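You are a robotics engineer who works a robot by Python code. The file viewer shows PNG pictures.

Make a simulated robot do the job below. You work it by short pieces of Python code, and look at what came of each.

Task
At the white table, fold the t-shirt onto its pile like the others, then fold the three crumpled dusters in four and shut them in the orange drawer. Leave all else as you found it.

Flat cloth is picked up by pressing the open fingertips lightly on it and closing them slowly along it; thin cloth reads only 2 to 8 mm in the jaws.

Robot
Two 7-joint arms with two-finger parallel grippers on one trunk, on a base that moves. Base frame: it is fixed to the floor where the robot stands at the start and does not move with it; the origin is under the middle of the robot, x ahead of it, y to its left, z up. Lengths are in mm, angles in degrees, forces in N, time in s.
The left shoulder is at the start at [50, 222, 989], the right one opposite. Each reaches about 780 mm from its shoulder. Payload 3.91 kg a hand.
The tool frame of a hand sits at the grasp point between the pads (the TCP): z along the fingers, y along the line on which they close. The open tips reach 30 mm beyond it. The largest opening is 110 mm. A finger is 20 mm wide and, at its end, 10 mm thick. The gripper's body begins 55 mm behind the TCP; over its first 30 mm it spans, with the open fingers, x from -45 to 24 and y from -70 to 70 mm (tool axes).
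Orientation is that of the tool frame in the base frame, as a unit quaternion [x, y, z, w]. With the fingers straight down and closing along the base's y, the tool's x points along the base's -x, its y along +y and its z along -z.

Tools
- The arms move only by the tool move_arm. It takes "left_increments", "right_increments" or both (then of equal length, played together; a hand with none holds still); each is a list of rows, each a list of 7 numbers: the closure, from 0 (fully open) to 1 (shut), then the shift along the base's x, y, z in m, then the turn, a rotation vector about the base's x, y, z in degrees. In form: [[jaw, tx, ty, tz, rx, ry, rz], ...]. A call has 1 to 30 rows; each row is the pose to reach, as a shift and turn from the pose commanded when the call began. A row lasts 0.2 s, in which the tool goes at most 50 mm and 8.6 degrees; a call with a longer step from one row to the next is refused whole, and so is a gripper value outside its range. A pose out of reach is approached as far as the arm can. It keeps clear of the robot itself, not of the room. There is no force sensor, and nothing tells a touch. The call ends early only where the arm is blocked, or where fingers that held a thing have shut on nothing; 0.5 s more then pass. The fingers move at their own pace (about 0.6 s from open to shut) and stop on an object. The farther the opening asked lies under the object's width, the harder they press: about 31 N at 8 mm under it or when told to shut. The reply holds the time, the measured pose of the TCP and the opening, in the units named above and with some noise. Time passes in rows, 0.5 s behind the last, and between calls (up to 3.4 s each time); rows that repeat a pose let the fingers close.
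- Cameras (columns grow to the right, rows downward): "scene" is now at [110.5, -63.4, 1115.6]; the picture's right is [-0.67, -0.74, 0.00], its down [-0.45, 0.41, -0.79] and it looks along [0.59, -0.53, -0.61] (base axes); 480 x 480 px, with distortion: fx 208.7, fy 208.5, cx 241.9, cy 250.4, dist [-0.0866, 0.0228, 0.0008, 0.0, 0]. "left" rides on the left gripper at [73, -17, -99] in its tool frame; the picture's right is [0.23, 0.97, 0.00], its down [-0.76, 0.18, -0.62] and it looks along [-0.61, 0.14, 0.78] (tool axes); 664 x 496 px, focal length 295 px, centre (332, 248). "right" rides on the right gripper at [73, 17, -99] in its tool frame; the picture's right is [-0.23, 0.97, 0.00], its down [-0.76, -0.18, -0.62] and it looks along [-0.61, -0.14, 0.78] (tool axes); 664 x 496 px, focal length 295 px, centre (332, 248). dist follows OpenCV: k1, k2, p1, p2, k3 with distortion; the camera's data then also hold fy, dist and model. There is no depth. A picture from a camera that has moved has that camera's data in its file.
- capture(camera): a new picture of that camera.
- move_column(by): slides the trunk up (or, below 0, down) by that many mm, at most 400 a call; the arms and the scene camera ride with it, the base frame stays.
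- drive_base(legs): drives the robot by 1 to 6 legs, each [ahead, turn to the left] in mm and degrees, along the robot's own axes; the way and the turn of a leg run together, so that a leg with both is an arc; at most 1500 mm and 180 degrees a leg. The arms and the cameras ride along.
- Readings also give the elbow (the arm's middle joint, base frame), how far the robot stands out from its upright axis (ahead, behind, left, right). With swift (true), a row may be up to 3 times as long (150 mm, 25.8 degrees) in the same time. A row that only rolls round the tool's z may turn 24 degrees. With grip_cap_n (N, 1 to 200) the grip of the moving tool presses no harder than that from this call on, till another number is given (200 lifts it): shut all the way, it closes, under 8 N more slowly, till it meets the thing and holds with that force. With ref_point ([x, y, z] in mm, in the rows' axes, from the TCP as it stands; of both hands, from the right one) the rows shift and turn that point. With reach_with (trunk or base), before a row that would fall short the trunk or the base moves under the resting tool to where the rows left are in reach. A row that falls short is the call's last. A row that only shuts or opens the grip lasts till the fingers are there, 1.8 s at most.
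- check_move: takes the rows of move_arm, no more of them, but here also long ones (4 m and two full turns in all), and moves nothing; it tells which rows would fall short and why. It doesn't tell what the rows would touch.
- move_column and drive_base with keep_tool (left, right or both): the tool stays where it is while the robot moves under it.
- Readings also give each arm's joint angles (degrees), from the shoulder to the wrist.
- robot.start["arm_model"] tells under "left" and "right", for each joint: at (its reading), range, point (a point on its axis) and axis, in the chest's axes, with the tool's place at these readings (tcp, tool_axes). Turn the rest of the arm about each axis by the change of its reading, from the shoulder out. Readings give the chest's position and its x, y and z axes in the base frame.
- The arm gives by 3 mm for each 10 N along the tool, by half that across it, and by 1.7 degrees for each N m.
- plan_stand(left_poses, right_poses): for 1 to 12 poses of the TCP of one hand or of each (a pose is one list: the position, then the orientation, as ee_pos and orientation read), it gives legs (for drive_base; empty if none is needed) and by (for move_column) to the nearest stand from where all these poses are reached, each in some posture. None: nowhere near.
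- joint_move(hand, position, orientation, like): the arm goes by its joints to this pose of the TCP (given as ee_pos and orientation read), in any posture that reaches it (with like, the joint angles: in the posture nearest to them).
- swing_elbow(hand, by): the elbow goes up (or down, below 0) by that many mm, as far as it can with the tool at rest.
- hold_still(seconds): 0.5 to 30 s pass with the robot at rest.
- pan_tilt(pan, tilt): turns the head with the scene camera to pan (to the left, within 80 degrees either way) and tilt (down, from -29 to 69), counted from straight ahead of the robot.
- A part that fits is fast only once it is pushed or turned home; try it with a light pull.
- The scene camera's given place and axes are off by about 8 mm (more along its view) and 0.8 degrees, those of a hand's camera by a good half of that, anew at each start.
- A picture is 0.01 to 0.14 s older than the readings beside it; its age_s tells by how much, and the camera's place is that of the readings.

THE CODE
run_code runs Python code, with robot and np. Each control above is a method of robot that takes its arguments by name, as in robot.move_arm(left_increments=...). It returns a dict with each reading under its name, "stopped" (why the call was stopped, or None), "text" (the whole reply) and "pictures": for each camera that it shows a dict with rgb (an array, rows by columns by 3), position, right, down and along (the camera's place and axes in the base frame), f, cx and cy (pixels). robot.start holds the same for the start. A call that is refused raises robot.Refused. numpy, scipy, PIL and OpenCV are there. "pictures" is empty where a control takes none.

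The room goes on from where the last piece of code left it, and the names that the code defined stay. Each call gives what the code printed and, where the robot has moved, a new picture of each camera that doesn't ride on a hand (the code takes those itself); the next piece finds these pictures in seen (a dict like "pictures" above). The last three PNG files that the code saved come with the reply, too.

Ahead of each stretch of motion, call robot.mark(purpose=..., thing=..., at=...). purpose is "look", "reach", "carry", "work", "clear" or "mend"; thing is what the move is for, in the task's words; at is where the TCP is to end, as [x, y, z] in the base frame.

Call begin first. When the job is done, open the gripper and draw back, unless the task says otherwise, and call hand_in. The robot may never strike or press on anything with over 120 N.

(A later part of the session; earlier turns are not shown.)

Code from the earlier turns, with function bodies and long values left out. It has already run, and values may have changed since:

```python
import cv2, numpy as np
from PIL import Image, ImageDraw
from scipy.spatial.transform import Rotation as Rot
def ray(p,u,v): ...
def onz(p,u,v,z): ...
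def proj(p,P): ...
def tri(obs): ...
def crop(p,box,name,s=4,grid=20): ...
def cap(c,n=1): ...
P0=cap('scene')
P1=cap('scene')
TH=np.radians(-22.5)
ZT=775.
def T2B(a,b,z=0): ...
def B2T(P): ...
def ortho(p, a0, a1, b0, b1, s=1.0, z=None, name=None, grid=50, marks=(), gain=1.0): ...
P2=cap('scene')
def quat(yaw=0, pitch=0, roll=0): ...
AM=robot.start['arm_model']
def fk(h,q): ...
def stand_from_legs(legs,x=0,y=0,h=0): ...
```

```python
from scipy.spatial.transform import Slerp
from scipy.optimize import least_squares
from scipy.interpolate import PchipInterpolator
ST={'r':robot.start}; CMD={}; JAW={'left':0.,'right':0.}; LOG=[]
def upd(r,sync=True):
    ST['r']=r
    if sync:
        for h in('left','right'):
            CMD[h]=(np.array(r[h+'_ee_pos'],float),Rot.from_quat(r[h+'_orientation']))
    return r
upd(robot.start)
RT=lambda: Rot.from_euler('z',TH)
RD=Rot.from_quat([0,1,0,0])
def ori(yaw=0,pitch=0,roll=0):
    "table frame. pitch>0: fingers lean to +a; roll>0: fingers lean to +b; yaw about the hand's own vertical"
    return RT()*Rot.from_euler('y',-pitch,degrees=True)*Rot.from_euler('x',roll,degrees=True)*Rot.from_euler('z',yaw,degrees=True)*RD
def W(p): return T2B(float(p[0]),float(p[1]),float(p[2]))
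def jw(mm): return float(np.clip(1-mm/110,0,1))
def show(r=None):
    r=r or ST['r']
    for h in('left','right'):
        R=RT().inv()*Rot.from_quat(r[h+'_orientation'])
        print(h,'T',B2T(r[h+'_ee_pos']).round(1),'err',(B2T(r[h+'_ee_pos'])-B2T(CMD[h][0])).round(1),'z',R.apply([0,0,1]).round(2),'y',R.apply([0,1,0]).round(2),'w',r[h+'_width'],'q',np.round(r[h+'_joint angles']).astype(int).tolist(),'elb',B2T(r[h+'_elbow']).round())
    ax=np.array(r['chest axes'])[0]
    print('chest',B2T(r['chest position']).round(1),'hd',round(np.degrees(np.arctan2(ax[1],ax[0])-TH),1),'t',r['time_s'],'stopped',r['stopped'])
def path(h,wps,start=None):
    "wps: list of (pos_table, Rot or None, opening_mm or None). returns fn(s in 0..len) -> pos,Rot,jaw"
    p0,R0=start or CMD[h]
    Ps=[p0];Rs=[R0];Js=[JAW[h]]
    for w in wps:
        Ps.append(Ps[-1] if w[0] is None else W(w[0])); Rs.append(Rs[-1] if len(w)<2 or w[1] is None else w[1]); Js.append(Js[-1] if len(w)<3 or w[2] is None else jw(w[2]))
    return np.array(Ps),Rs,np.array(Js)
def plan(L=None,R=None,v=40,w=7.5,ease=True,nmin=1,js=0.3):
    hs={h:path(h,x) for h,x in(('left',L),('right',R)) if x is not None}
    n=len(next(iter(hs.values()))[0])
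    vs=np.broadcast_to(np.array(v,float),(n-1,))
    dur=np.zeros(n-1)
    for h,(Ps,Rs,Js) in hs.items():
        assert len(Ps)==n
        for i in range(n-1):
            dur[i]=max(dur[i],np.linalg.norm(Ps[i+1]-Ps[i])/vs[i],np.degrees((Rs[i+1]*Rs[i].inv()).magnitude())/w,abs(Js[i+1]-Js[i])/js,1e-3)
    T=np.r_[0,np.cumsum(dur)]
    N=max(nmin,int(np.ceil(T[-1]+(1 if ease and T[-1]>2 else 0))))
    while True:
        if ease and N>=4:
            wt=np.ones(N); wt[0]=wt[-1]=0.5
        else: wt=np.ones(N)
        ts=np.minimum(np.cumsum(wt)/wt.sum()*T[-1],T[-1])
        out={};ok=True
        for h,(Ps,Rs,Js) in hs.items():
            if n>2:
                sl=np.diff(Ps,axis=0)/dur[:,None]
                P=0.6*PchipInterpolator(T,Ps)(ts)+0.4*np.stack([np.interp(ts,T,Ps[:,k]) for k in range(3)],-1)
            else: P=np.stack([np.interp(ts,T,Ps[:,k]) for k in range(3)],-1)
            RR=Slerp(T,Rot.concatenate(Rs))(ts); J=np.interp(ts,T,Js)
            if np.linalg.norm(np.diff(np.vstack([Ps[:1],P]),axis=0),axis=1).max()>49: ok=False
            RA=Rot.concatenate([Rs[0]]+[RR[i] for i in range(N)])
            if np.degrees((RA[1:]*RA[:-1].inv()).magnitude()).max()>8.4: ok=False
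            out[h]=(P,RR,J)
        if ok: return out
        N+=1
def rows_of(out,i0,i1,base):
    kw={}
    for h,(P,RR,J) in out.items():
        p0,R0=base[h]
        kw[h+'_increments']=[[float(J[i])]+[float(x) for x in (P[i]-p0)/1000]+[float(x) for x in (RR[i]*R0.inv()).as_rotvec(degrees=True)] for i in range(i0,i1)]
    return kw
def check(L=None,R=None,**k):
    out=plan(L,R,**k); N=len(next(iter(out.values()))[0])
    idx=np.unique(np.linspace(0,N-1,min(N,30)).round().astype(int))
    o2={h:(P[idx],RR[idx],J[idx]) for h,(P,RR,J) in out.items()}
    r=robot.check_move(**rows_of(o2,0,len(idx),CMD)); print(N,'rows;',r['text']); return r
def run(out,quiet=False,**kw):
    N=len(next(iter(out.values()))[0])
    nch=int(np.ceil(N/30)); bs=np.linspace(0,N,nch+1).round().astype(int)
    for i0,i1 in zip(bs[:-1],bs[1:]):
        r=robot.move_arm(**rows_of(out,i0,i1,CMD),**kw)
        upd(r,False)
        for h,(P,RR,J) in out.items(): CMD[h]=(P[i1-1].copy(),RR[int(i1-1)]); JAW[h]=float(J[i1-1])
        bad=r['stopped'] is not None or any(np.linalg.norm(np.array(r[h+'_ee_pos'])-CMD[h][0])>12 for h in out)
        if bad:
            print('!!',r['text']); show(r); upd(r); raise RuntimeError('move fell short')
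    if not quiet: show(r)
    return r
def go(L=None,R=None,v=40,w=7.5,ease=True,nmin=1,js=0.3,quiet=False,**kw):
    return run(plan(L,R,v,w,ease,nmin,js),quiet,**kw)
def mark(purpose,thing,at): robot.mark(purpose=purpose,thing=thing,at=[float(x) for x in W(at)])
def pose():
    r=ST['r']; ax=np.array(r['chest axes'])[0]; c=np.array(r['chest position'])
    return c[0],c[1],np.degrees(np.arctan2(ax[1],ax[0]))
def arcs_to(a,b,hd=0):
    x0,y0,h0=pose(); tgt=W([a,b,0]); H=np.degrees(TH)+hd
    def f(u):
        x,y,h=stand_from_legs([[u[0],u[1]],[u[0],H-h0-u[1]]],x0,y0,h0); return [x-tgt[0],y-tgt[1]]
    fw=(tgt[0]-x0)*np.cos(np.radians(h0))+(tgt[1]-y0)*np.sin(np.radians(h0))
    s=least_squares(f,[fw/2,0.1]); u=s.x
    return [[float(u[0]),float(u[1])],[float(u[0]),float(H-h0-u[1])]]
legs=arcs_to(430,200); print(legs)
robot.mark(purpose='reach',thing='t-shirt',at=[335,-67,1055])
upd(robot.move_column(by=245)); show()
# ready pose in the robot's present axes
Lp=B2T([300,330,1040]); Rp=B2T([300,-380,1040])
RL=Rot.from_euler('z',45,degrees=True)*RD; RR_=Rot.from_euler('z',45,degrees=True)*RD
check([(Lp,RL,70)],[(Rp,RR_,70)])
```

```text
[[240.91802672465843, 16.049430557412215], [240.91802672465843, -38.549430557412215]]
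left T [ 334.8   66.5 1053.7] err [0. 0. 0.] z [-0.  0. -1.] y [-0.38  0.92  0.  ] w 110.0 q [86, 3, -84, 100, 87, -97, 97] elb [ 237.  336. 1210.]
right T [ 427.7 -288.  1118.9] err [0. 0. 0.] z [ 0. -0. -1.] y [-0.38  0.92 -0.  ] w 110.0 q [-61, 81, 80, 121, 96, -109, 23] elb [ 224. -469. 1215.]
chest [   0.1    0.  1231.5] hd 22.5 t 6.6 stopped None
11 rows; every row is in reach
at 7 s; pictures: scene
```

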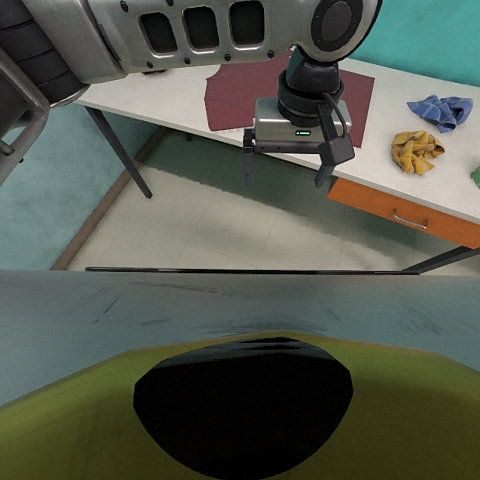

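```python
P3=cap('scene')
Lp=B2T([300,340,1000]); Rp=B2T([300,-380,1000])
RL=Rot.from_euler('z',-90,degrees=True)*RD; RR_=Rot.from_euler('z',90,degrees=True)*RD
check([(Lp,RL,70)],[(Rp,RR_,70)])
mark('reach','t-shirt',[730,540,1000])
go([(Lp,RL,70)],[(Rp,RR_,70)])
upd(robot.pan_tilt(pan=0,tilt=45))
P4=cap('scene',3)
r=upd(robot.drive_base(legs=arcs_to(430,200))); print(r['text']); show()
P5=cap('scene',3); PL5=cap('left'); PR5=cap('right')
crop(P5,(0,0,480,480),'scene.png',2.5)
Image.fromarray(np.hstack([PL5['rgb'],PR5['rgb']])).save('h.png')
ortho(P5,550,1550,-800,1300,0.7,name='b.png',grid=100);
```

```text
14 rows; every row is in reach
left T [ 146.8  429.  1000.8] err [-0.3  0.1  0.8] z [-0.  0. -1.] y [ 0.92  0.38 -0.  ] w 69.0 q [74, 88, -83, 131, 83, -83, -47] elb [-127.  509. 1228.]
right T [ 422.2 -236.4 1000.3] err [-0.4 -0.2  0.3] z [ 0. -0. -1.] y [-0.92 -0.38  0.  ] w 71.0 q [-51, 85, 44, 127, 83, -86, -57] elb [ 244. -462. 1215.]
chest [   0.1   -0.1 1233.9] hd 22.5 t 9.9 stopped None
time_s: 15.1
left_ee_pos: [885.3, 215.8, 1000.5]
left_orientation: [0.832, 0.555, 0.0, -0.001]
left_width: 69.0
left_joint angles: [73.6, 88.4, -83.3, 130.9, 83.3, -83.1, -47.1]
left_elbow: [749.0, 467.0, 1228.0]
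right_ee_pos: [609.1, -449.0, 1000.0]
right_orientation: [-0.553, 0.833, 0.0, -0.002]
right_width: 71.0
right_joint angles: [-51.3, 85.0, 43.5, 126.6, 82.7, -85.7, -56.6]
right_elbow: [324.0, -482.0, 1215.0]
trunk travel left (down, up): [-476.0, 7.0]
robot x, y, heading: [473.3, 19.6, -22.7]
stands out: [360.0, 290.0, 580.0, 580.0]
chest position: [478.0, 17.2, 1233.9]
chest axes: [[0.9232, -0.3842, -0.0003], [0.3842, 0.9232, 0.0], [0.0003, -0.0001, 1.0]]
head pan, tilt: [0.1, 45.0]
left T [ 735.3  538.2 1000.5] err [0. 0. 0.] z [-0.  0. -1.] y [ 1. -0. -0.] w 69.0 q [74, 88, -83, 131, 83, -83, -47] elb [ 513.  718. 1228.]
right T [ 734.6 -181.7 1000. ] err [0. 0. 0.] z [-0. -0. -1.] y [-1.    0.01  0.  ] w 71.0 q [-51, 85, 44, 127, 83, -86, -57] elb [ 484. -321. 1215.]
chest [ 435.   198.8 1233.9] hd -0.1 t 15.1 stopped None
at 15 s; pictures: scene, scene.png, h.png, b.png
```

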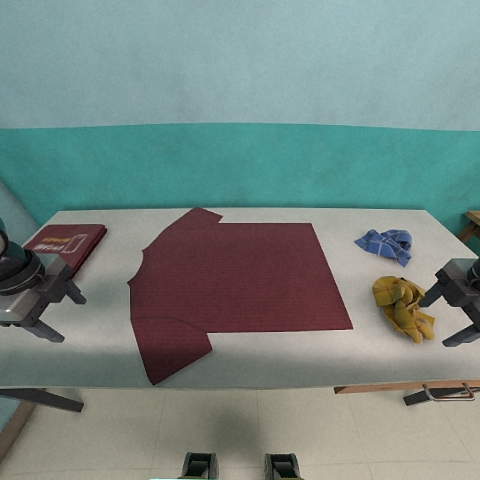

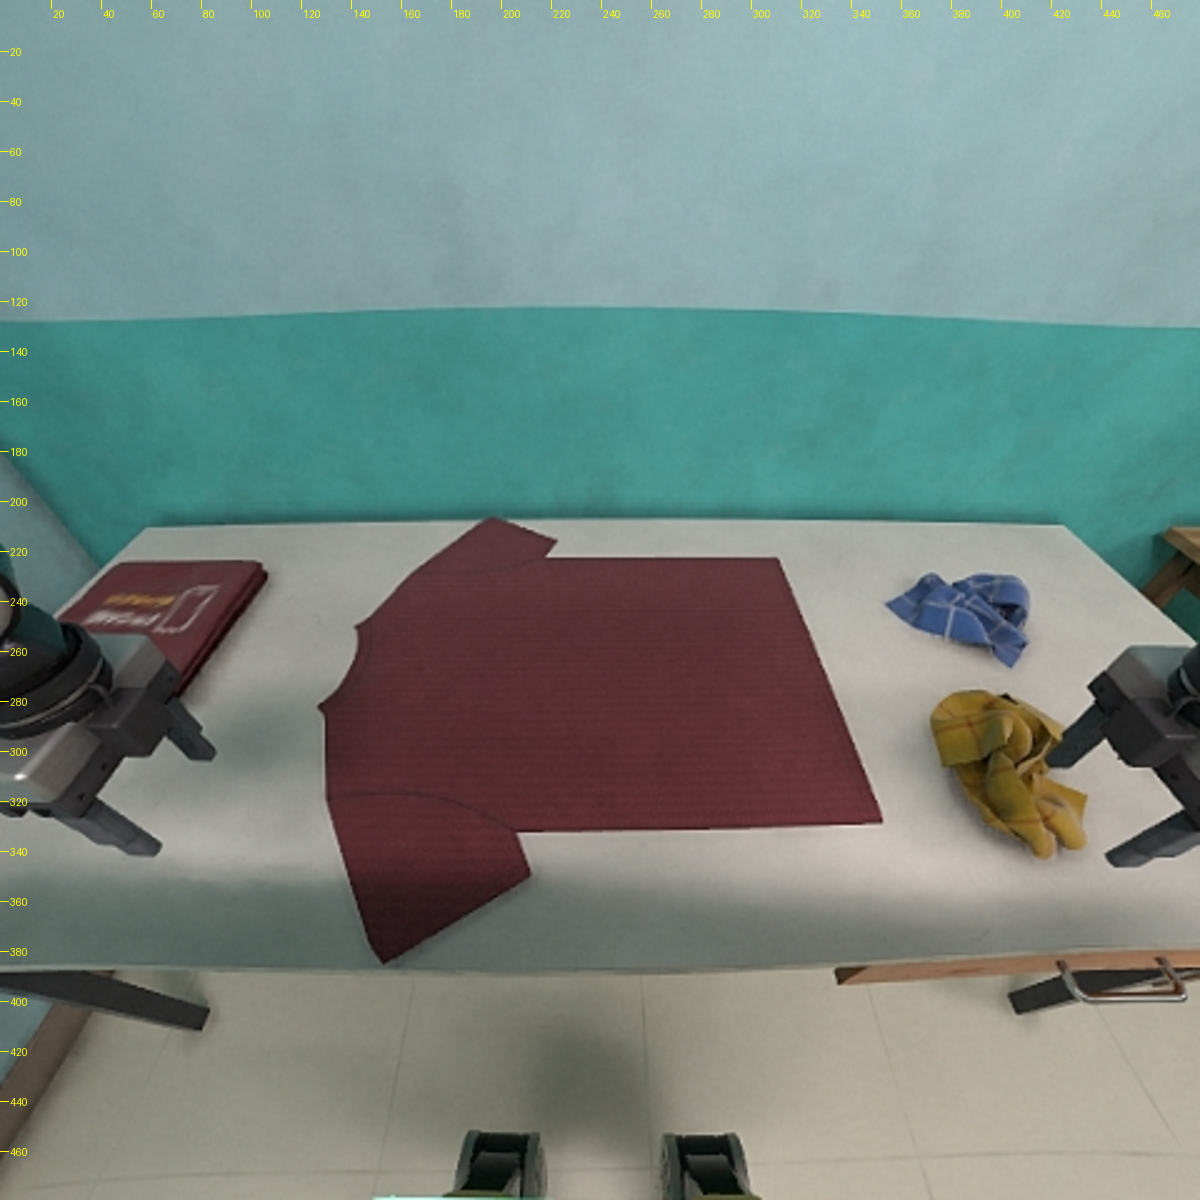

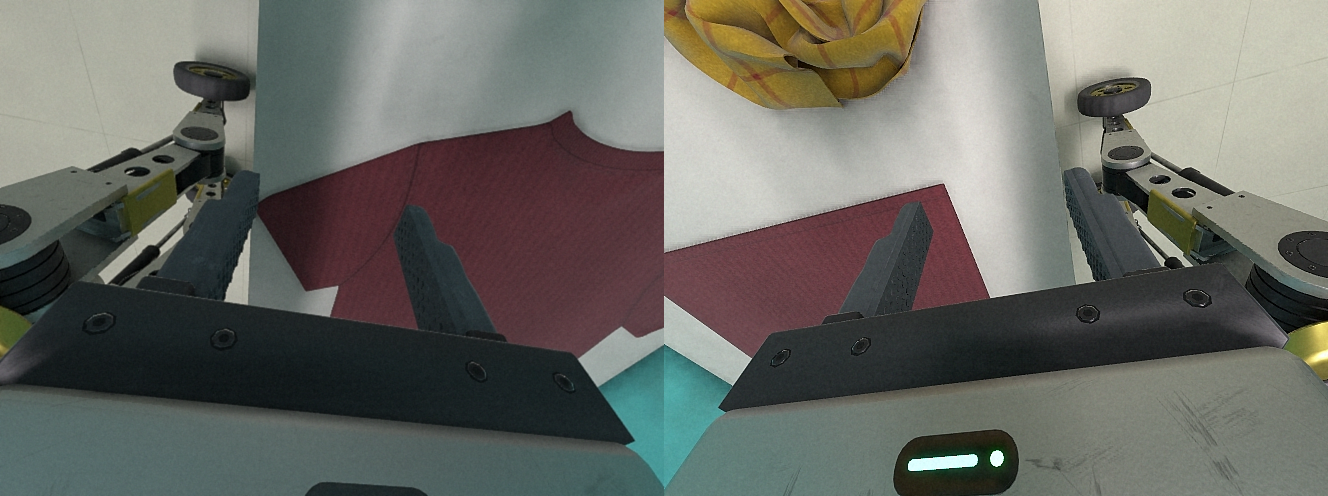

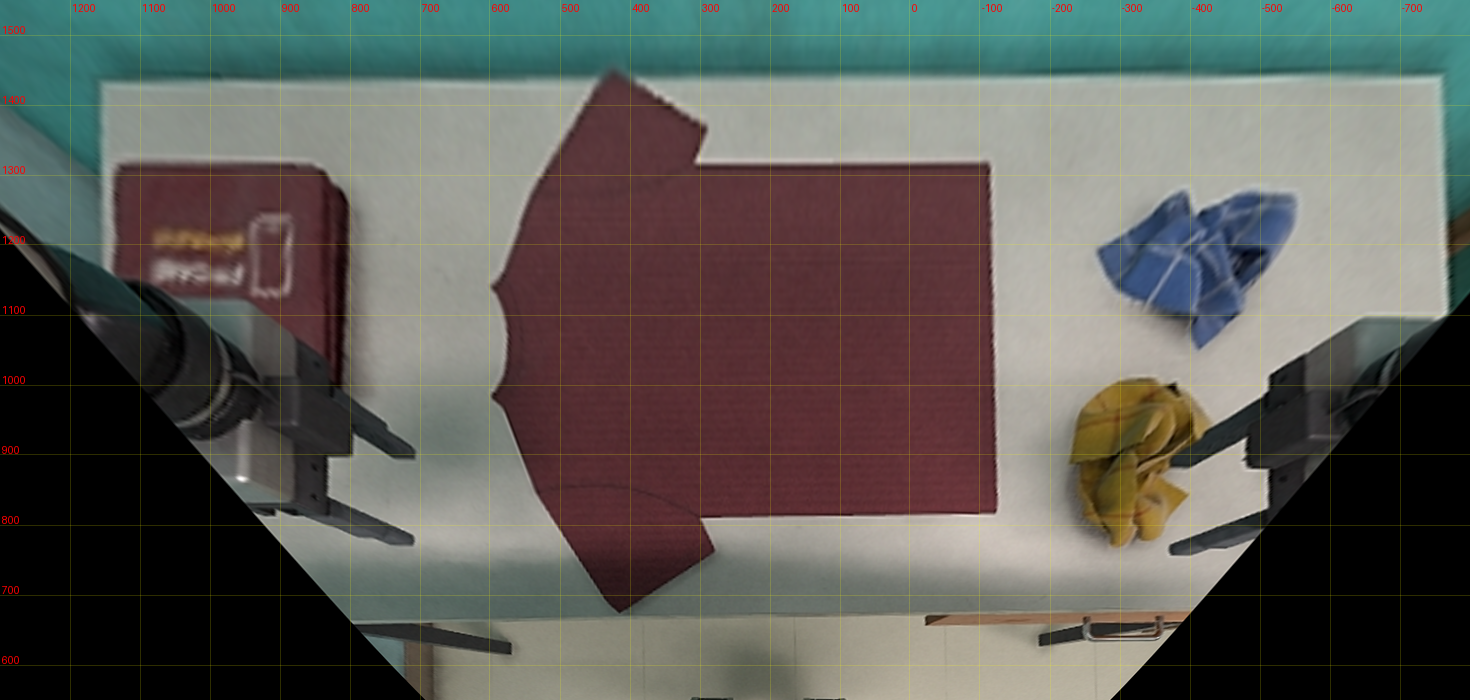

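```python
from scipy.ndimage import map_coordinates, gaussian_filter
CAL={'scene':np.zeros(6),'left':np.zeros(6),'right':np.zeros(6)}
def fix(p,c,x=None):
    x=CAL[c] if x is None else x
    if 'raw' in p: p=dict(p,**p['raw'])
    M=np.stack([p['right'],p['down'],p['along']],1).astype(float)
    M2=M@Rot.from_rotvec(np.radians(x[:3])).as_matrix()
    q=dict(p); q['raw']={k:p[k] for k in('position','right','down','along')}
    q['right'],q['down'],q['along']=M2.T; q['position']=np.array(p['position'])+M@x[3:]
    return q
V=dict(A=(819,-123),B=(1317,-113),C=(811,298),D=(763,279),E=(675,415),S=(846,530),F=(968,578),G=(1158,578),S2=(1285,533),J=(1448,423),I=(1368,291),H=(1317,306),
       K=(1433,1155),L=(1443,-762),M=(680,-770),N=(655,1150))
names=list(V); 
E_sh=[('A','B'),('B','H'),('H','I'),('I','J'),('J','S2'),('S2','G'),('F','S'),('S','E'),('E','D'),('D','C'),('C','A')]
E_tb=[('K','L'),('L','M'),('N','K')]
views=[(P0,'scene'),(P1,'scene'),(P2,'scene'),(P3,'scene'),(P4,'scene'),(P5,'scene'),(PL5,'left'),(PR5,'right')]
def isred(c): return (c[0]>1.25*c[1])&(c[0]>1.15*c[2])&(c[2]>0.8*c[1])&(c[0]>35)
def iswhite(c): return (c.min(0)>85)&(c.max(0)<1.3*c.min(0))
def isteal(c): return (c[1]>1.4*c[0])
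def find_edges(X,rad):
    obs=[]
    for vi,(p,c) in enumerate(views):
        q=fix(p,c,X['cal'][c]); img=p['rgb'].astype(float)
        for e in E_sh+E_tb:
            a=np.array(X['V'][e[0]]);b=np.array(X['V'][e[1]]); Ln=np.linalg.norm(a-b)
            ts=np.linspace(10/Ln,1-10/Ln,max(4,int(Ln/20)))
            pts=a+(b-a)*ts[:,None]; Wp=T2B(pts[:,0],pts[:,1],X['z']).T
            uv=proj(q,Wp); uv2=proj(q,Wp+T2B(*((b-a)/Ln),0))
            for k in range(len(uv)):
                u=uv[k]
                if not(8<u[0]<img.shape[1]-8 and 8<u[1]<img.shape[0]-8): continue
                t=uv2[k]-u; t/=np.linalg.norm(t); n=np.array([-t[1],t[0]])
                s=np.arange(-rad-2.5,rad+2.51,.25); xy=u+s[:,None]*n
                pr=np.stack([map_coordinates(img[...,j],[xy[:,1],xy[:,0]],order=1) for j in range(3)])
                g=gaussian_filter(pr,(0,2)); d=np.abs(np.gradient(g.sum(0))); d[:10]=0; d[-10:]=0
                i=np.argmax(d); c0=pr[:,i-10:i-7].mean(1); c1=pr[:,i+8:i+11].mean(1)
                f=isred if e in E_sh else isteal
                if not((f(c0) and iswhite(c1)) or (f(c1) and iswhite(c0))): continue
                fr=(pr[:,i-8:i+9].sum(0)-c0.sum())/(c1.sum()-c0.sum()); ss=s[i+8]+.125-fr.sum()*.25
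                obs.append((vi,e,u+ss*n))
    return obs
def unpack(x):
    return dict(z=x[0],cal={'scene':x[1:7],'left':x[7:13],'right':x[13:19]},V={n:x[19+2*i:21+2*i] for i,n in enumerate(names)})
x0=np.r_[775,np.zeros(18),np.array([V[n] for n in names],float).ravel()]
def resid(x,G):
    X=unpack(x); out=[]
    qs=[fix(p,c,X['cal'][c]) for p,c in views]
    for (vi,e),d in G.items():
        q=qs[vi]; D=d[:,:1]*q['right']+d[:,1:]*q['down']+q['along']
        a=T2B(*X['V'][e[0]],X['z'])-q['position']; b=T2B(*X['V'][e[1]],X['z'])-q['position']
        n=np.cross(a,b); n/=np.linalg.norm(n)
        out.append(D@n*q['f']/0.5/np.sqrt(max(1,len(d)/6)))
    out.append(x[1:19]/np.r_[.5,.5,.5,5,5,7,.3,.3,.3,3,3,4,.3,.3,.3,3,3,4]); out.append((x[19:]-x0[19:])/50)
    return np.concatenate(out)
x=x0.copy()
for rad in [6,4,3,3]:
    obs=find_edges(unpack(x),rad); G={}
    for vi,e,u in obs:
        p=views[vi][0]; d=ray(dict(p,right=[1,0,0],down=[0,1,0],along=[0,0,1]),u[0],u[1])[0][:2]; G.setdefault((vi,e),[]).append(d)
    G={k:np.array(v) for k,v in G.items()}
    s=least_squares(resid,x,args=(G,),loss='soft_l1'); x=s.x
    print(len(obs),np.bincount([o[0] for o in obs]),np.sqrt(np.mean(s.fun**2)),x[0])
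cov=np.linalg.inv(s.jac.T@s.jac); sd=np.sqrt(np.diag(cov))
X=unpack(x); print(X['z'],sd[0]); print(X['cal']); print(sd[1:19]); print({k:v.round(1).tolist() for k,v in X['V'].items()})
```

```text
827 [127 109  26  91 182 208  37  47] 3.199022341836037 783.2408483192618
887 [149 134  27  91 193 209  40  44] 1.8577259027718493 783.4828492902926
886 [149 136  27  89 192 207  41  45] 2.433800370848308 783.182849472158
884 [149 134  27  89 193 206  42  44] 0.8550392302060112 783.347832076221
783.347832076221 2.1023132794768253
{'scene': array([ 0.32,  0.09, -0.55, -2.16,  6.96, -1.33]), 'left': array([-0.61,  0.05,  0.14,  0.89, -2.92,  5.  ]), 'right': array([-0.04, -0.07, -0.18,  0.94,  1.  , -4.11])}
[0.05 0.07 0.04 2.07 1.73 1.41 0.28 0.19 0.14 1.87 2.63 2.73 0.21 0.24 0.17 1.61 2.1  3.17]
{'A': [811.3, -121.0], 'B': [1309.7, -109.0], 'C': [802.1, 298.4], 'D': [754.6, 273.4], 'E': [665.5, 413.8], 'S': [830.7, 523.9], 'F': [967.5, 579.3], 'G': [1155.3, 569.9], 'S2': [1262.3, 534.0], 'J': [1426.9, 434.6], 'I': [1354.4, 285.5], 'H': [1297.9, 309.2], 'K': [1402.1, 1130.5], 'L': [1444.1, -757.6], 'M': [680.1, -775.6], 'N': [654.9, 1136.8]}
at 15 s; pictures: none, as the robot has not moved
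```

```python
def edge_res(x,vi,e,d):
    X=unpack(x); q=fix(*views[vi],X['cal'][views[vi][1]]); D=d[:,:1]*q['right']+d[:,1:]*q['down']+q['along']
    a=T2B(*X['V'][e[0]],X['z'])-q['position']; b=T2B(*X['V'][e[1]],X['z'])-q['position']
    n=np.cross(a,b); n/=np.linalg.norm(n); return D@n*q['f']
for it in range(3):
    G2={}
    for k,d in G.items():
        rr=edge_res(x,*k,d); m=np.abs(rr)<1.2
        if m.sum()>=2: G2[k]=d[m]
    s=least_squares(resid,x,args=(G2,),loss='soft_l1'); x=s.x
for vi in range(len(views)):
    print(vi,{e[0]+e[1]:(len(d),round(float(edge_res(x,v,e,d).mean()),1)) for (v,e),d in G2.items() if v==vi})
X=unpack(x); print(X['z']); print(X['cal']); print({k:v.round(1).tolist() for k,v in X['V'].items()})
CAL.update(X['cal']); VB={k:T2B(*v,X['z']) for k,v in X['V'].items()}
ZT=float(X['z']); TH=np.radians(-21.4)
print({k:B2T(v)[:2].round().tolist() for k,v in VB.items()})
_cap=cap
def cap(c,n=1): return fix(_cap(c,n),c)
P4f=fix(P4,'scene');P5f=fix(P5,'scene')
ortho(P5f,850,1450,700,1200,2,z=ZT+25,name='a.png')
ortho(P4f,850,1450,700,1200,2,z=ZT+25,name='b.png')
crop(P4,(130,110,260,210),'c.png',9,10)
```

```text
0 {'AB': (23, -0.1), 'BH': (19, 0.1), 'JS2': (5, 0.1), 'S2G': (5, -0.1), 'CA': (12, -0.0), 'KL': (60, 0.2), 'LM': (19, 0.0)}
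1 {'AB': (23, 0.1), 'BH': (19, 0.1), 'JS2': (4, 0.1), 'S2G': (5, 0.0), 'FS': (7, 0.3), 'SE': (5, 0.0), 'CA': (5, 0.0), 'KL': (59, 0.2)}
2 {'AB': (19, 0.1), 'CA': (8, 0.1)}
3 {'AB': (24, -0.2), 'BH': (8, 0.0), 'FS': (7, -0.0), 'SE': (9, -0.2), 'ED': (6, 0.1), 'KL': (29, 0.0)}
4 {'AB': (24, -0.2), 'BH': (19, 0.0), 'IJ': (2, 0.1), 'JS2': (7, -0.0), 'S2G': (5, 0.0), 'FS': (7, 0.0), 'SE': (9, -0.1), 'ED': (8, -0.1), 'DC': (4, -0.3), 'CA': (20, -0.1), 'KL': (85, 0.1), 'NK': (2, 0.1)}
5 {'AB': (24, 0.1), 'BH': (20, 0.0), 'HI': (2, 0.0), 'IJ': (4, -0.0), 'JS2': (8, -0.0), 'S2G': (5, 0.0), 'FS': (7, 0.0), 'SE': (6, 0.0), 'DC': (4, 0.0), 'CA': (20, 0.1), 'KL': (88, -0.1), 'LM': (13, -0.0), 'NK': (5, -0.0)}
6 {'BH': (5, -0.0), 'HI': (4, -0.0), 'FS': (6, -0.0), 'SE': (5, 0.1), 'ED': (3, 0.0), 'DC': (4, 0.1), 'CA': (4, -0.0), 'KL': (8, 0.0)}
7 {'AB': (19, 0.0), 'BH': (8, -0.1), 'CA': (10, -0.0), 'KL': (7, -0.0)}
782.1011062777548
{'scene': array([ 0.31,  0.09, -0.58, -3.48,  7.89, -0.62]), 'left': array([-0.02,  0.13,  0.11,  0.13, -0.14,  2.04]), 'right': array([-0.04, -0.02, -0.18,  1.08,  1.21, -3.06])}
{'A': [811.2, -119.9], 'B': [1309.1, -107.7], 'C': [801.9, 298.8], 'D': [754.1, 274.1], 'E': [664.5, 414.8], 'S': [832.2, 526.2], 'F': [967.1, 580.1], 'G': [1155.6, 570.8], 'S2': [1261.6, 535.2], 'J': [1427.6, 435.3], 'I': [1354.2, 288.8], 'H': [1298.7, 311.5], 'K': [1400.9, 1131.3], 'L': [1444.5, -757.0], 'M': [680.1, -775.5], 'N': [654.9, 1137.0]}
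{'A': [809.0, -135.0], 'B': [1307.0, -133.0], 'C': [807.0, 283.0], 'D': [759.0, 260.0], 'E': [672.0, 402.0], 'S': [842.0, 510.0], 'F': [978.0, 561.0], 'G': [1166.0, 548.0], 'S2': [1272.0, 511.0], 'J': [1436.0, 408.0], 'I': [1359.0, 263.0], 'H': [1304.0, 286.0], 'K': [1422.0, 1104.0], 'L': [1430.0, -785.0], 'M': [665.0, -788.0], 'N': [677.0, 1124.0]}
at 15 s; pictures: a.png, b.png, c.png
```

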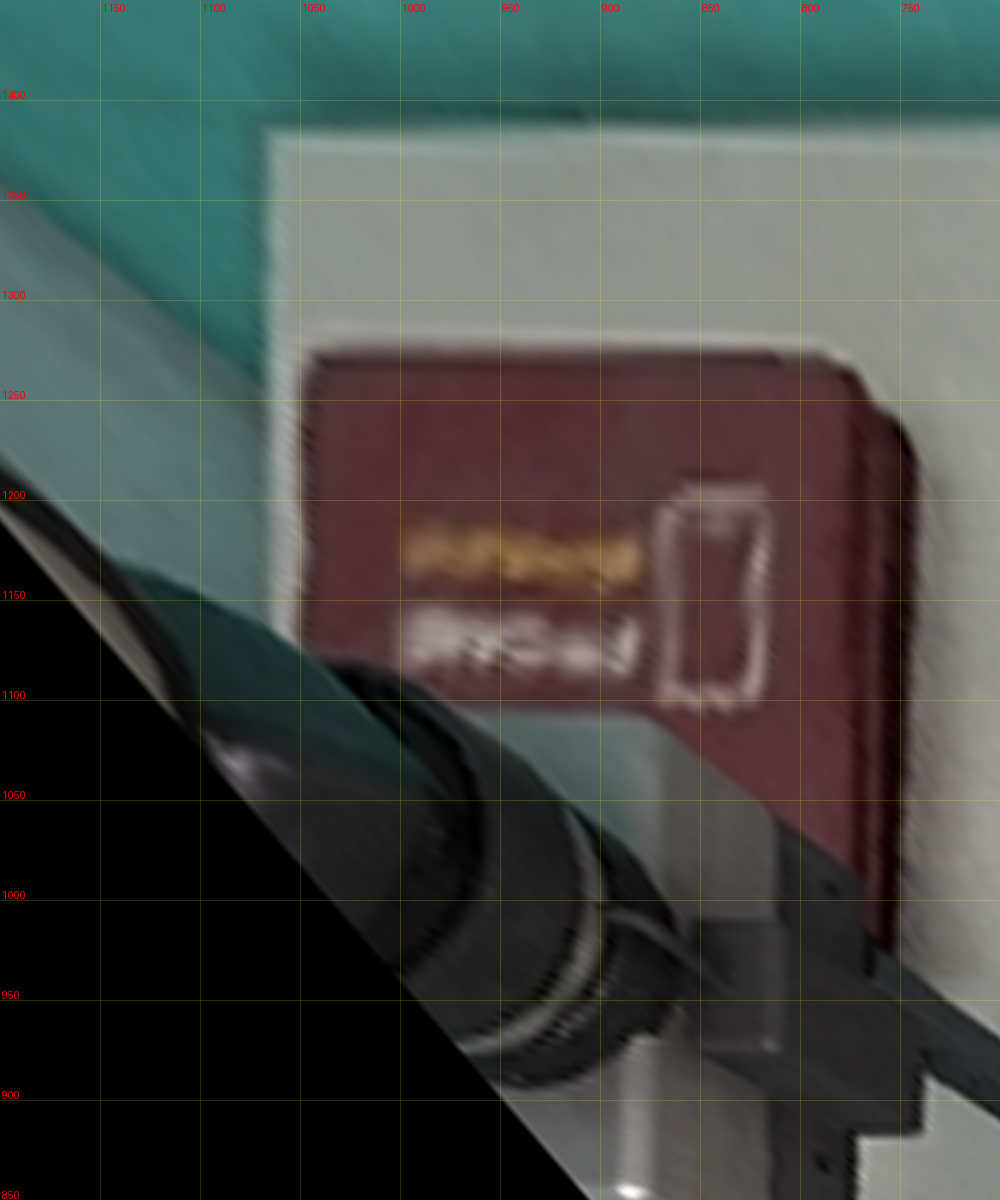

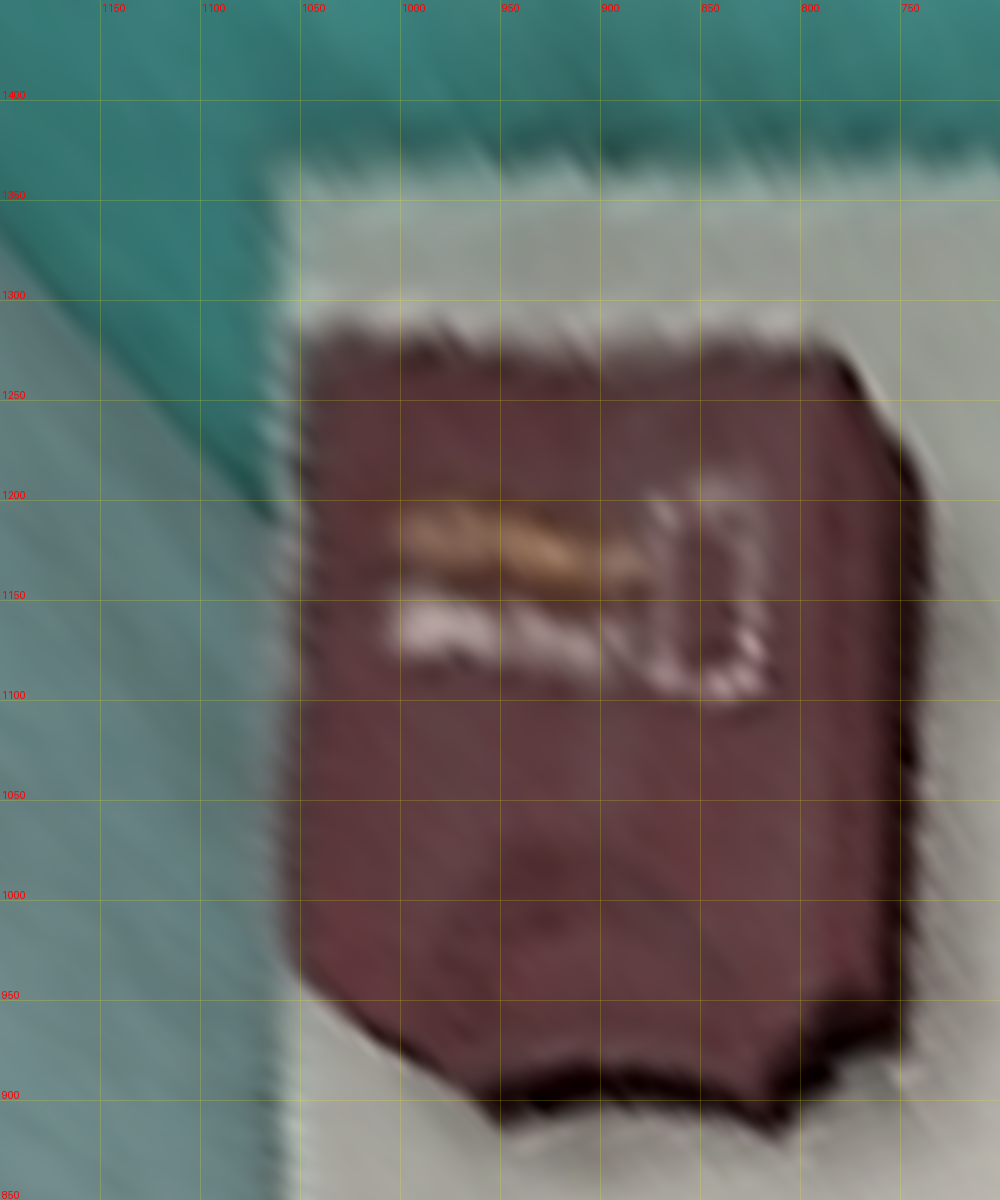

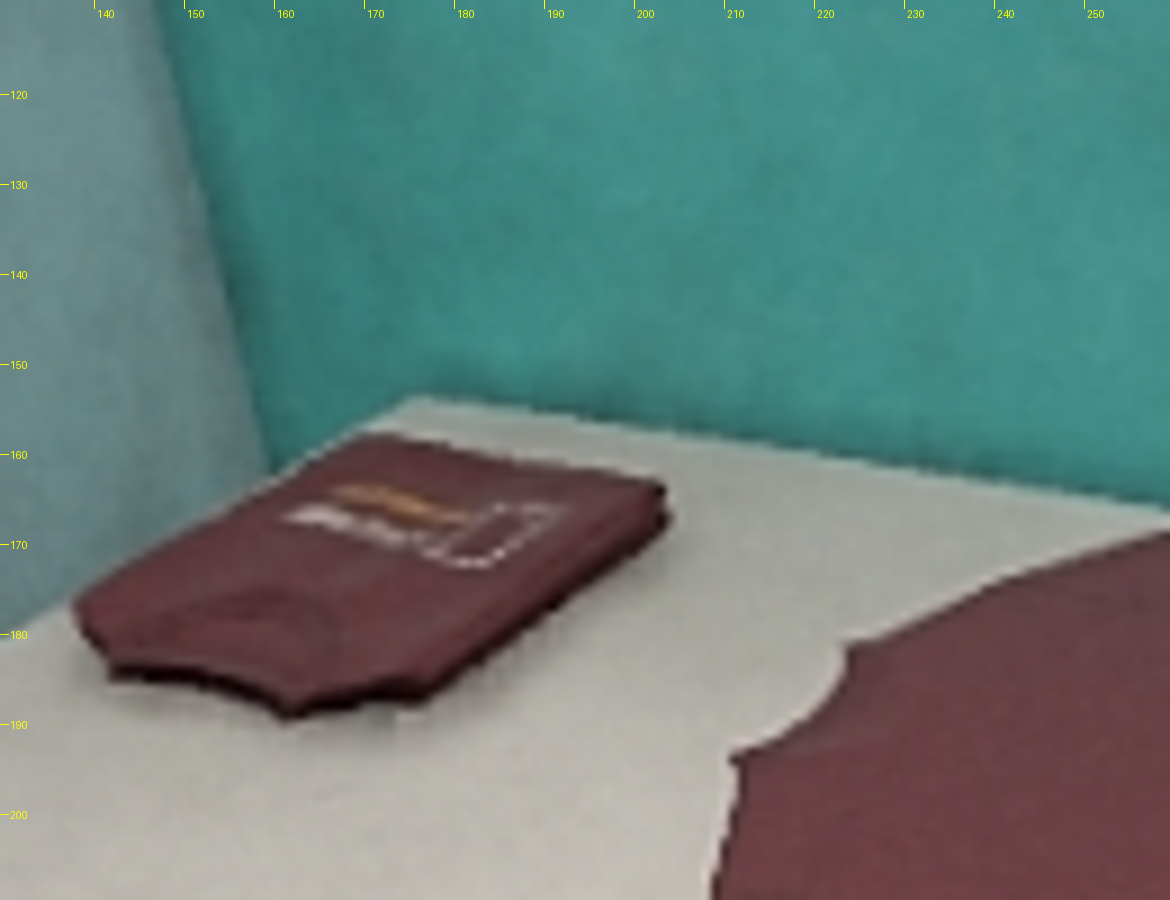

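```python
ZG=ZT+30
def hp(name='h.png',s=1):
    l=cap('left');r=cap('right'); im=Image.fromarray(np.hstack([l['rgb'],r['rgb']]))
    if s!=1: im=im.resize((int(im.width*s),int(im.height*s)),Image.BICUBIC)
    im.save(name); return l,r
L=[((708,400,ZG+50),ori(-90),56),((708,396,ZG+8),ori(-90),56)]
R=[((843,-112,ZG+50),ori(90),56),((843,-108,ZG+8),ori(90),56)]
check(L,R,v=[40,20])
mark('reach','t-shirt',[708,396,ZG])
go(L,R,v=[40,20])
PL6,PR6=hp()
P6=cap('scene',3)
ortho(PL6,620,900,250,560,3,name='a.png',grid=20,marks=[B2T(v) for v in VB.values()])
ortho(PR6,720,1000,-230,80,3,name='b.png',grid=20,marks=[B2T(v) for v in VB.values()]);
```

```text
9 rows; right hand would fall short: row 6, 7, 8, 9 (row 6: joint 1, 2 at its end (1 is at the shoulder); short by 13.0 mm and 0.0 degrees; another posture of the arm reaches the last pose; with reach_with the robot looks for a place from which the rows are in reach)
!! time_s: 16.8
left_ee_pos: [805.9, 114.7, 864.4]
left_orientation: [0.827, 0.562, -0.002, -0.001]
left_width: 56.2
left_joint angles: [56.1, 62.2, -96.7, 130.6, 53.1, -73.9, -14.2]
left_elbow: [826.0, 388.0, 1146.0]
right_ee_pos: [736.5, -414.3, 875.4]
right_orientation: [-0.562, 0.827, -0.001, 0.001]
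right_width: 56.2
right_joint angles: [-66.6, 146.7, 14.5, 102.0, 108.5, -27.6, -47.5]
right_elbow: [598.0, -446.0, 1317.0]
right hand out of reach, approached as far as the arm can: row 6 (row 6: joint 1, 2 at its end (1 is at the shoulder); short by 13.0 mm and 0.0 degrees)
left joints allow a turn about the tool's z of: [170.0, -240.0]
right joints allow a turn about the tool's z of: [220.0, -120.0]
trunk travel left (down, up): [-476.0, 7.0]
robot x, y, heading: [473.6, 19.5, -22.7]
stands out: [460.0, 290.0, 540.0, 450.0]
chest position: [478.4, 17.2, 1234.8]
chest axes: [[0.9231, -0.3845, -0.0002], [0.3845, 0.9231, -0.0003], [0.0003, 0.0002, 1.0]]
head pan, tilt: [0.1, 45.0]
left T [708.5 400.8 864.4] err [ 0.5  4.8 44.3] z [-0. -0. -1.] y [ 1. -0. -0.] w 56.2 q [56, 62, -97, 131, 53, -74, -14] elb [ 627.  663. 1146.]
right T [ 836.9 -117.   875.4] err [-6.1 -9.  55.3] z [ 0.  0. -1.] y [-1.  0. -0.] w 56.2 q [-67, 147, 14, 102, 108, -28, -48] elb [ 720. -197. 1317.]
chest [ 439.1  190.6 1234.8] hd -1.2 t 16.8 stopped None
Traceback (most recent call last):
  File "code12", line 11, in <module>
    go(L,R,v=[40,20])
    ~~^^^^^^^^^^^^^^^
  File "code8", line 87, in go
    return run(plan(L,R,v,w,ease,nmin,js),quiet,**kw)
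  File "code8", line 83, in run
    print('!!',r['text']); show(r); upd(r); raise RuntimeError('move fell short')
                                            ^^^^^^^^^^^^^^^^^^^^^^^^^^^^^^^^^^^^^
RuntimeError: move fell short
at 17 s; pictures: scene
```

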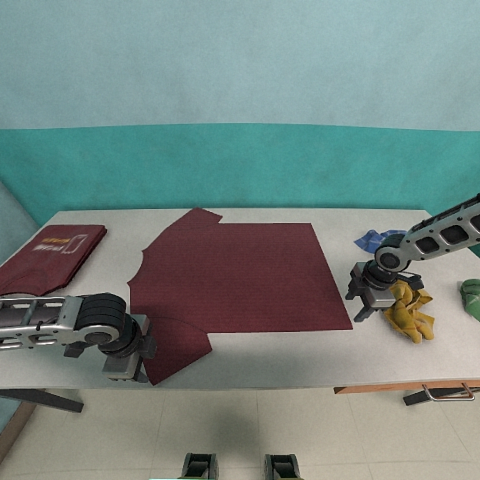

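```python
def chest():
    r=ST['r']; return np.array(r['chest position'],float), np.array(r['chest axes'],float).T
def ik(h,pT,R,q0,ch=None,wq=0.02):
    c,A=ch or chest(); p=A.T@(W(pT)-c); Rm=A.T@R.as_matrix()
    rg=np.array(AM[h]['range']); q0=np.clip(np.array(q0,float),rg[:,0]+1,rg[:,1]-1)
    def f(q):
        P,RR,_=fk(h,q); return np.r_[P-p,Rot.from_matrix(RR@Rm.T).as_rotvec(degrees=True)*3,(q-q0)*wq]
    s=least_squares(f,q0,bounds=(rg[:,0],rg[:,1]))
    return s.x,np.linalg.norm(s.fun[:6])
def fkT(h,q,ch=None):
    c,A=ch or chest(); P,RR,pts=fk(h,q); return B2T(A@P+c),RT().inv().as_matrix()@A@RR,[B2T(A@x+c) for x in pts]
qn=np.array(ST['r']['right_joint angles'])
for q0 in ([50,45,60,100,-40,-60,20],[30,30,30,100,0,-60,60],[60,60,80,100,-60,-60,20],[40,70,60,100,60,-60,-60]):
    q,e=ik('right',(843,-112,930),ori(90),q0); print(q.round(),round(e,1),fkT('right',q)[2][3].round())
q,e=ik('right',(843,-112,930),ori(90),[40,70,60,100,60,-60,-60])
for t in np.linspace(0,1,9):
    P,RR,pts=fkT('right',qn+(q-qn)*t); print(P.round(),RR[:,2].round(2),pts[3].round())
PL6,PR6=hp()
ortho(PL6,620,900,250,560,3,name='a.png',grid=20,marks=[B2T(v) for v in VB.values()])
ortho(PR6,720,1000,-230,80,3,name='b.png',grid=20,marks=[B2T(v) for v in VB.values()]);
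```

```text
[115. -20. 147. 115. -80. -39. 172.] 35.4 [ 751.   54. 1337.]
[115. -20. 147. 115. -80. -39. 172.] 35.4 [ 751.   54. 1337.]
[115. -20. 147. 115. -80. -39. 172.] 35.4 [ 751.   54. 1337.]
[  24.   40.  -21.  106.   48. -111.  -63.] 0.0 [ 591. -222. 1031.]
[ 837. -118.  875.] [ 0. -0. -1.] [ 720. -197. 1317.]
[ 835. -210.  921.] [ 0.04 -0.11 -0.99] [ 661. -250. 1337.]
[ 810. -276.  947.] [ 0.03 -0.18 -0.98] [ 598. -292. 1330.]
[ 779. -311.  950.] [ 0.   -0.19 -0.98] [ 542. -319. 1297.]
[ 757. -316.  935.] [-0.02 -0.15 -0.99] [ 503. -330. 1244.]
[ 753. -292.  914.] [-0.04 -0.1  -0.99] [ 488. -326. 1179.]
[ 771. -246.  899.] [-0.05 -0.05 -1.  ] [ 501. -305. 1115.]
[ 804. -184.  902.] [-0.04 -0.01 -1.  ] [ 538. -270. 1063.]
[ 843. -112.  930.] [ 0.  0. -1.] [ 591. -222. 1031.]
at 17 s; pictures: h.png, a.png, b.png
```

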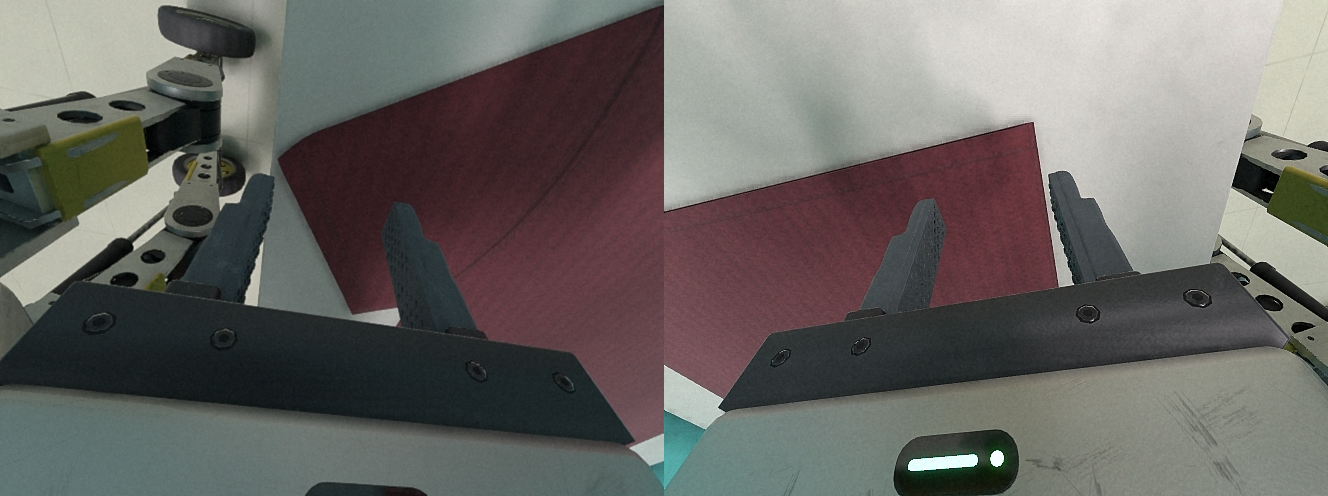

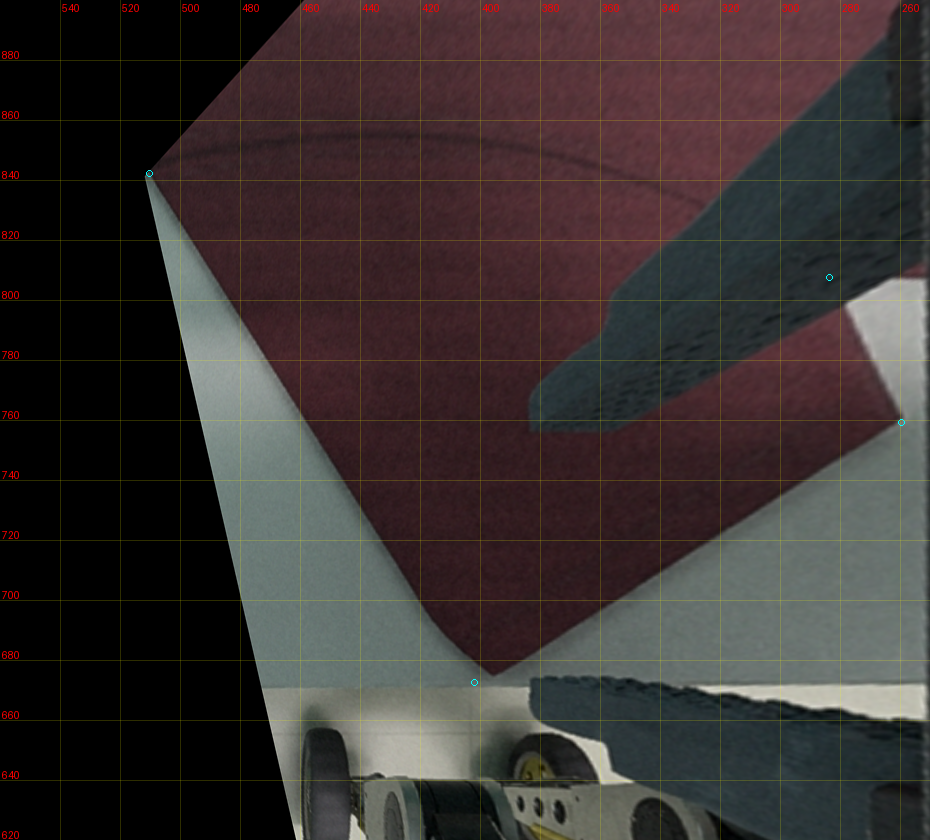

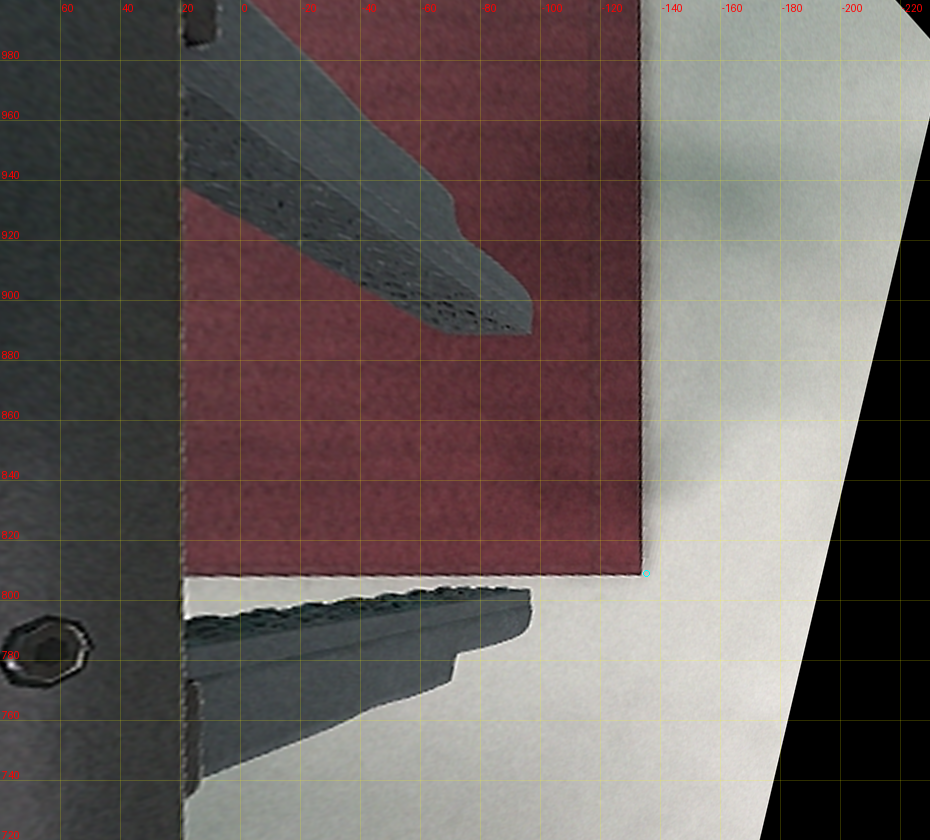

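```python
def ok(L=None,R=None,**k):
    out=plan(L,R,**{a:b for a,b in k.items() if a in('v','w','ease','nmin','js')}); N=len(next(iter(out.values()))[0])
    idx=np.unique(np.linspace(0,N-1,min(N,30)).round().astype(int))
    o2={h:(P[idx],RR[idx],J[idx]) for h,(P,RR,J) in out.items()}
    r=robot.check_move(**rows_of(o2,0,len(idx),CMD))
    if 'every row is in reach' not in r['text']: raise RuntimeError('CHECK: '+r['text'])
_go=go
def go(L=None,R=None,**k):
    ok(L,R,**k); return _go(L,R,**k)
q,e=ik('right',(843,-112,895),ori(90),[40,50,0,105,55,-90,-60]); print(q.round(),e)
print([fkT('right',qn+(q-qn)*t)[0].round().tolist() for t in np.linspace(0,1,7)])
mark('mend','t-shirt',[843,-112,895])
r=upd(robot.joint_move(hand='right',position=[float(x) for x in W((843,-112,895))],orientation=[float(x) for x in ori(90).as_quat()],like=[float(x) for x in q])); show()
mark('reach','t-shirt',[711,393,ZG])
go([((711,393,ZG+30),ori(-90),56),((711,393,ZG+5),ori(-90),56)],[((843,-110,ZG+30),ori(90),56),((843,-110,ZG+5),ori(90),56)],v=[35,15])
PL7,PR7=hp()
```

```text
[  23.   43.  -27.  103.   49. -102.  -62.] 0.0034829488830310446
[[837.0, -118.0, 875.0], [830.0, -240.0, 930.0], [789.0, -312.0, 946.0], [754.0, -326.0, 924.0], [752.0, -288.0, 889.0], [787.0, -211.0, 872.0], [843.0, -112.0, 895.0]]
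left T [708.4 400.8 864.3] err [0. 0. 0.] z [-0. -0. -1.] y [ 1. -0. -0.] w 56.2 q [56, 62, -97, 131, 53, -74, -14] elb [ 627.  663. 1146.]
right T [ 843.3 -112.3  894.8] err [0. 0. 0.] z [-0.  0. -1.] y [-1.  0.  0.] w 56.2 q [24, 44, -28, 103, 50, -102, -62] elb [ 586. -233. 1039.]
chest [ 438.9  190.3 1234.8] hd -1.2 t 20.8 stopped None
left T [711.3 393.2 817.3] err [0.3 0.2 0.2] z [ 0.  0. -1.] y [1. 0. 0.] w 56.2 q [51, 57, -99, 123, 47, -70, -13] elb [ 636.  648. 1120.]
right T [ 843.2 -109.6  817.4] err [0.2 0.4 0.3] z [-0.   -0.01 -1.  ] y [-1.  0.  0.] w 56.2 q [20, 40, -32, 93, 44, -90, -65] elb [ 576. -218. 1020.]
chest [ 438.9  190.3 1234.8] hd -1.2 t 22.3 stopped None
at 22 s; pictures: scene, h.png
```

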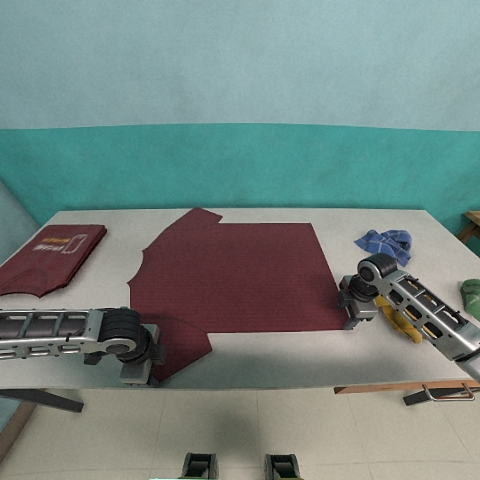

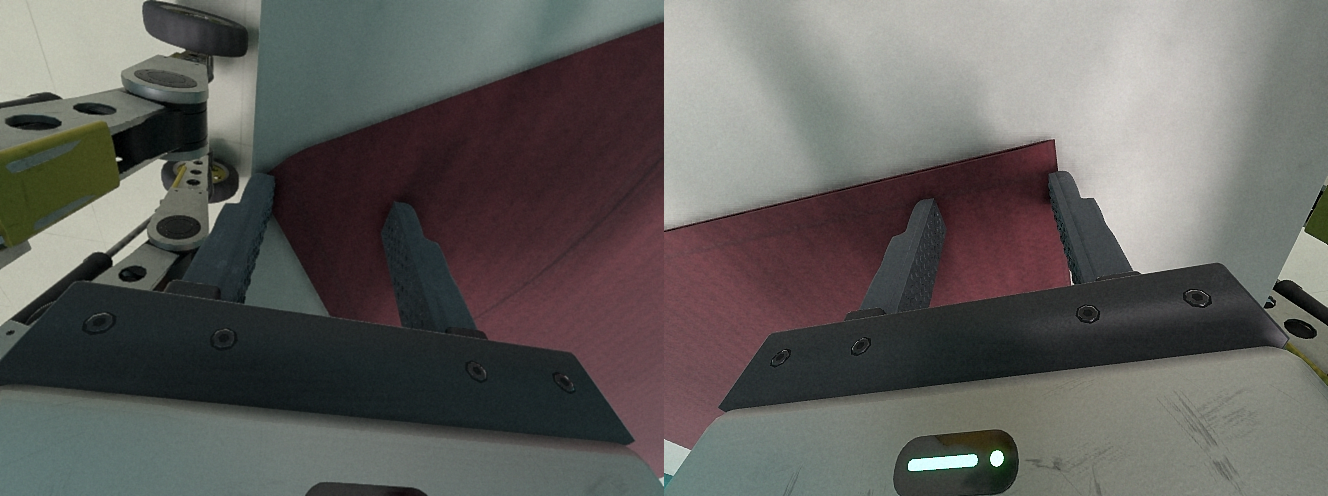

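```python
crop(PR7,(280,110,440,230),'a.png',6,20)
go([((711,393,ZG-3),)],[((843,-110,ZG-3),)],v=4)
PL8,PR8=hp()
crop(PR8,(280,110,440,230),'b.png',6,20)
```

```text
left T [711.6 393.2 812.3] err [0.6 0.2 3.2] z [ 0.  0. -1.] y [1. 0. 0.] w 56.2 q [51, 57, -99, 122, 47, -69, -13] elb [ 636.  646. 1118.]
right T [ 843.3 -109.8  812.2] err [0.3 0.2 3.1] z [ 0.01 -0.01 -1.  ] y [-1.    0.   -0.01] w 56.2 q [20, 40, -32, 92, 43, -89, -65] elb [ 576. -217. 1019.]
chest [ 437.9  190.5 1235.1] hd -1.2 t 23.0 stopped None
at 23 s; pictures: scene, a.png, h.png, b.png
```

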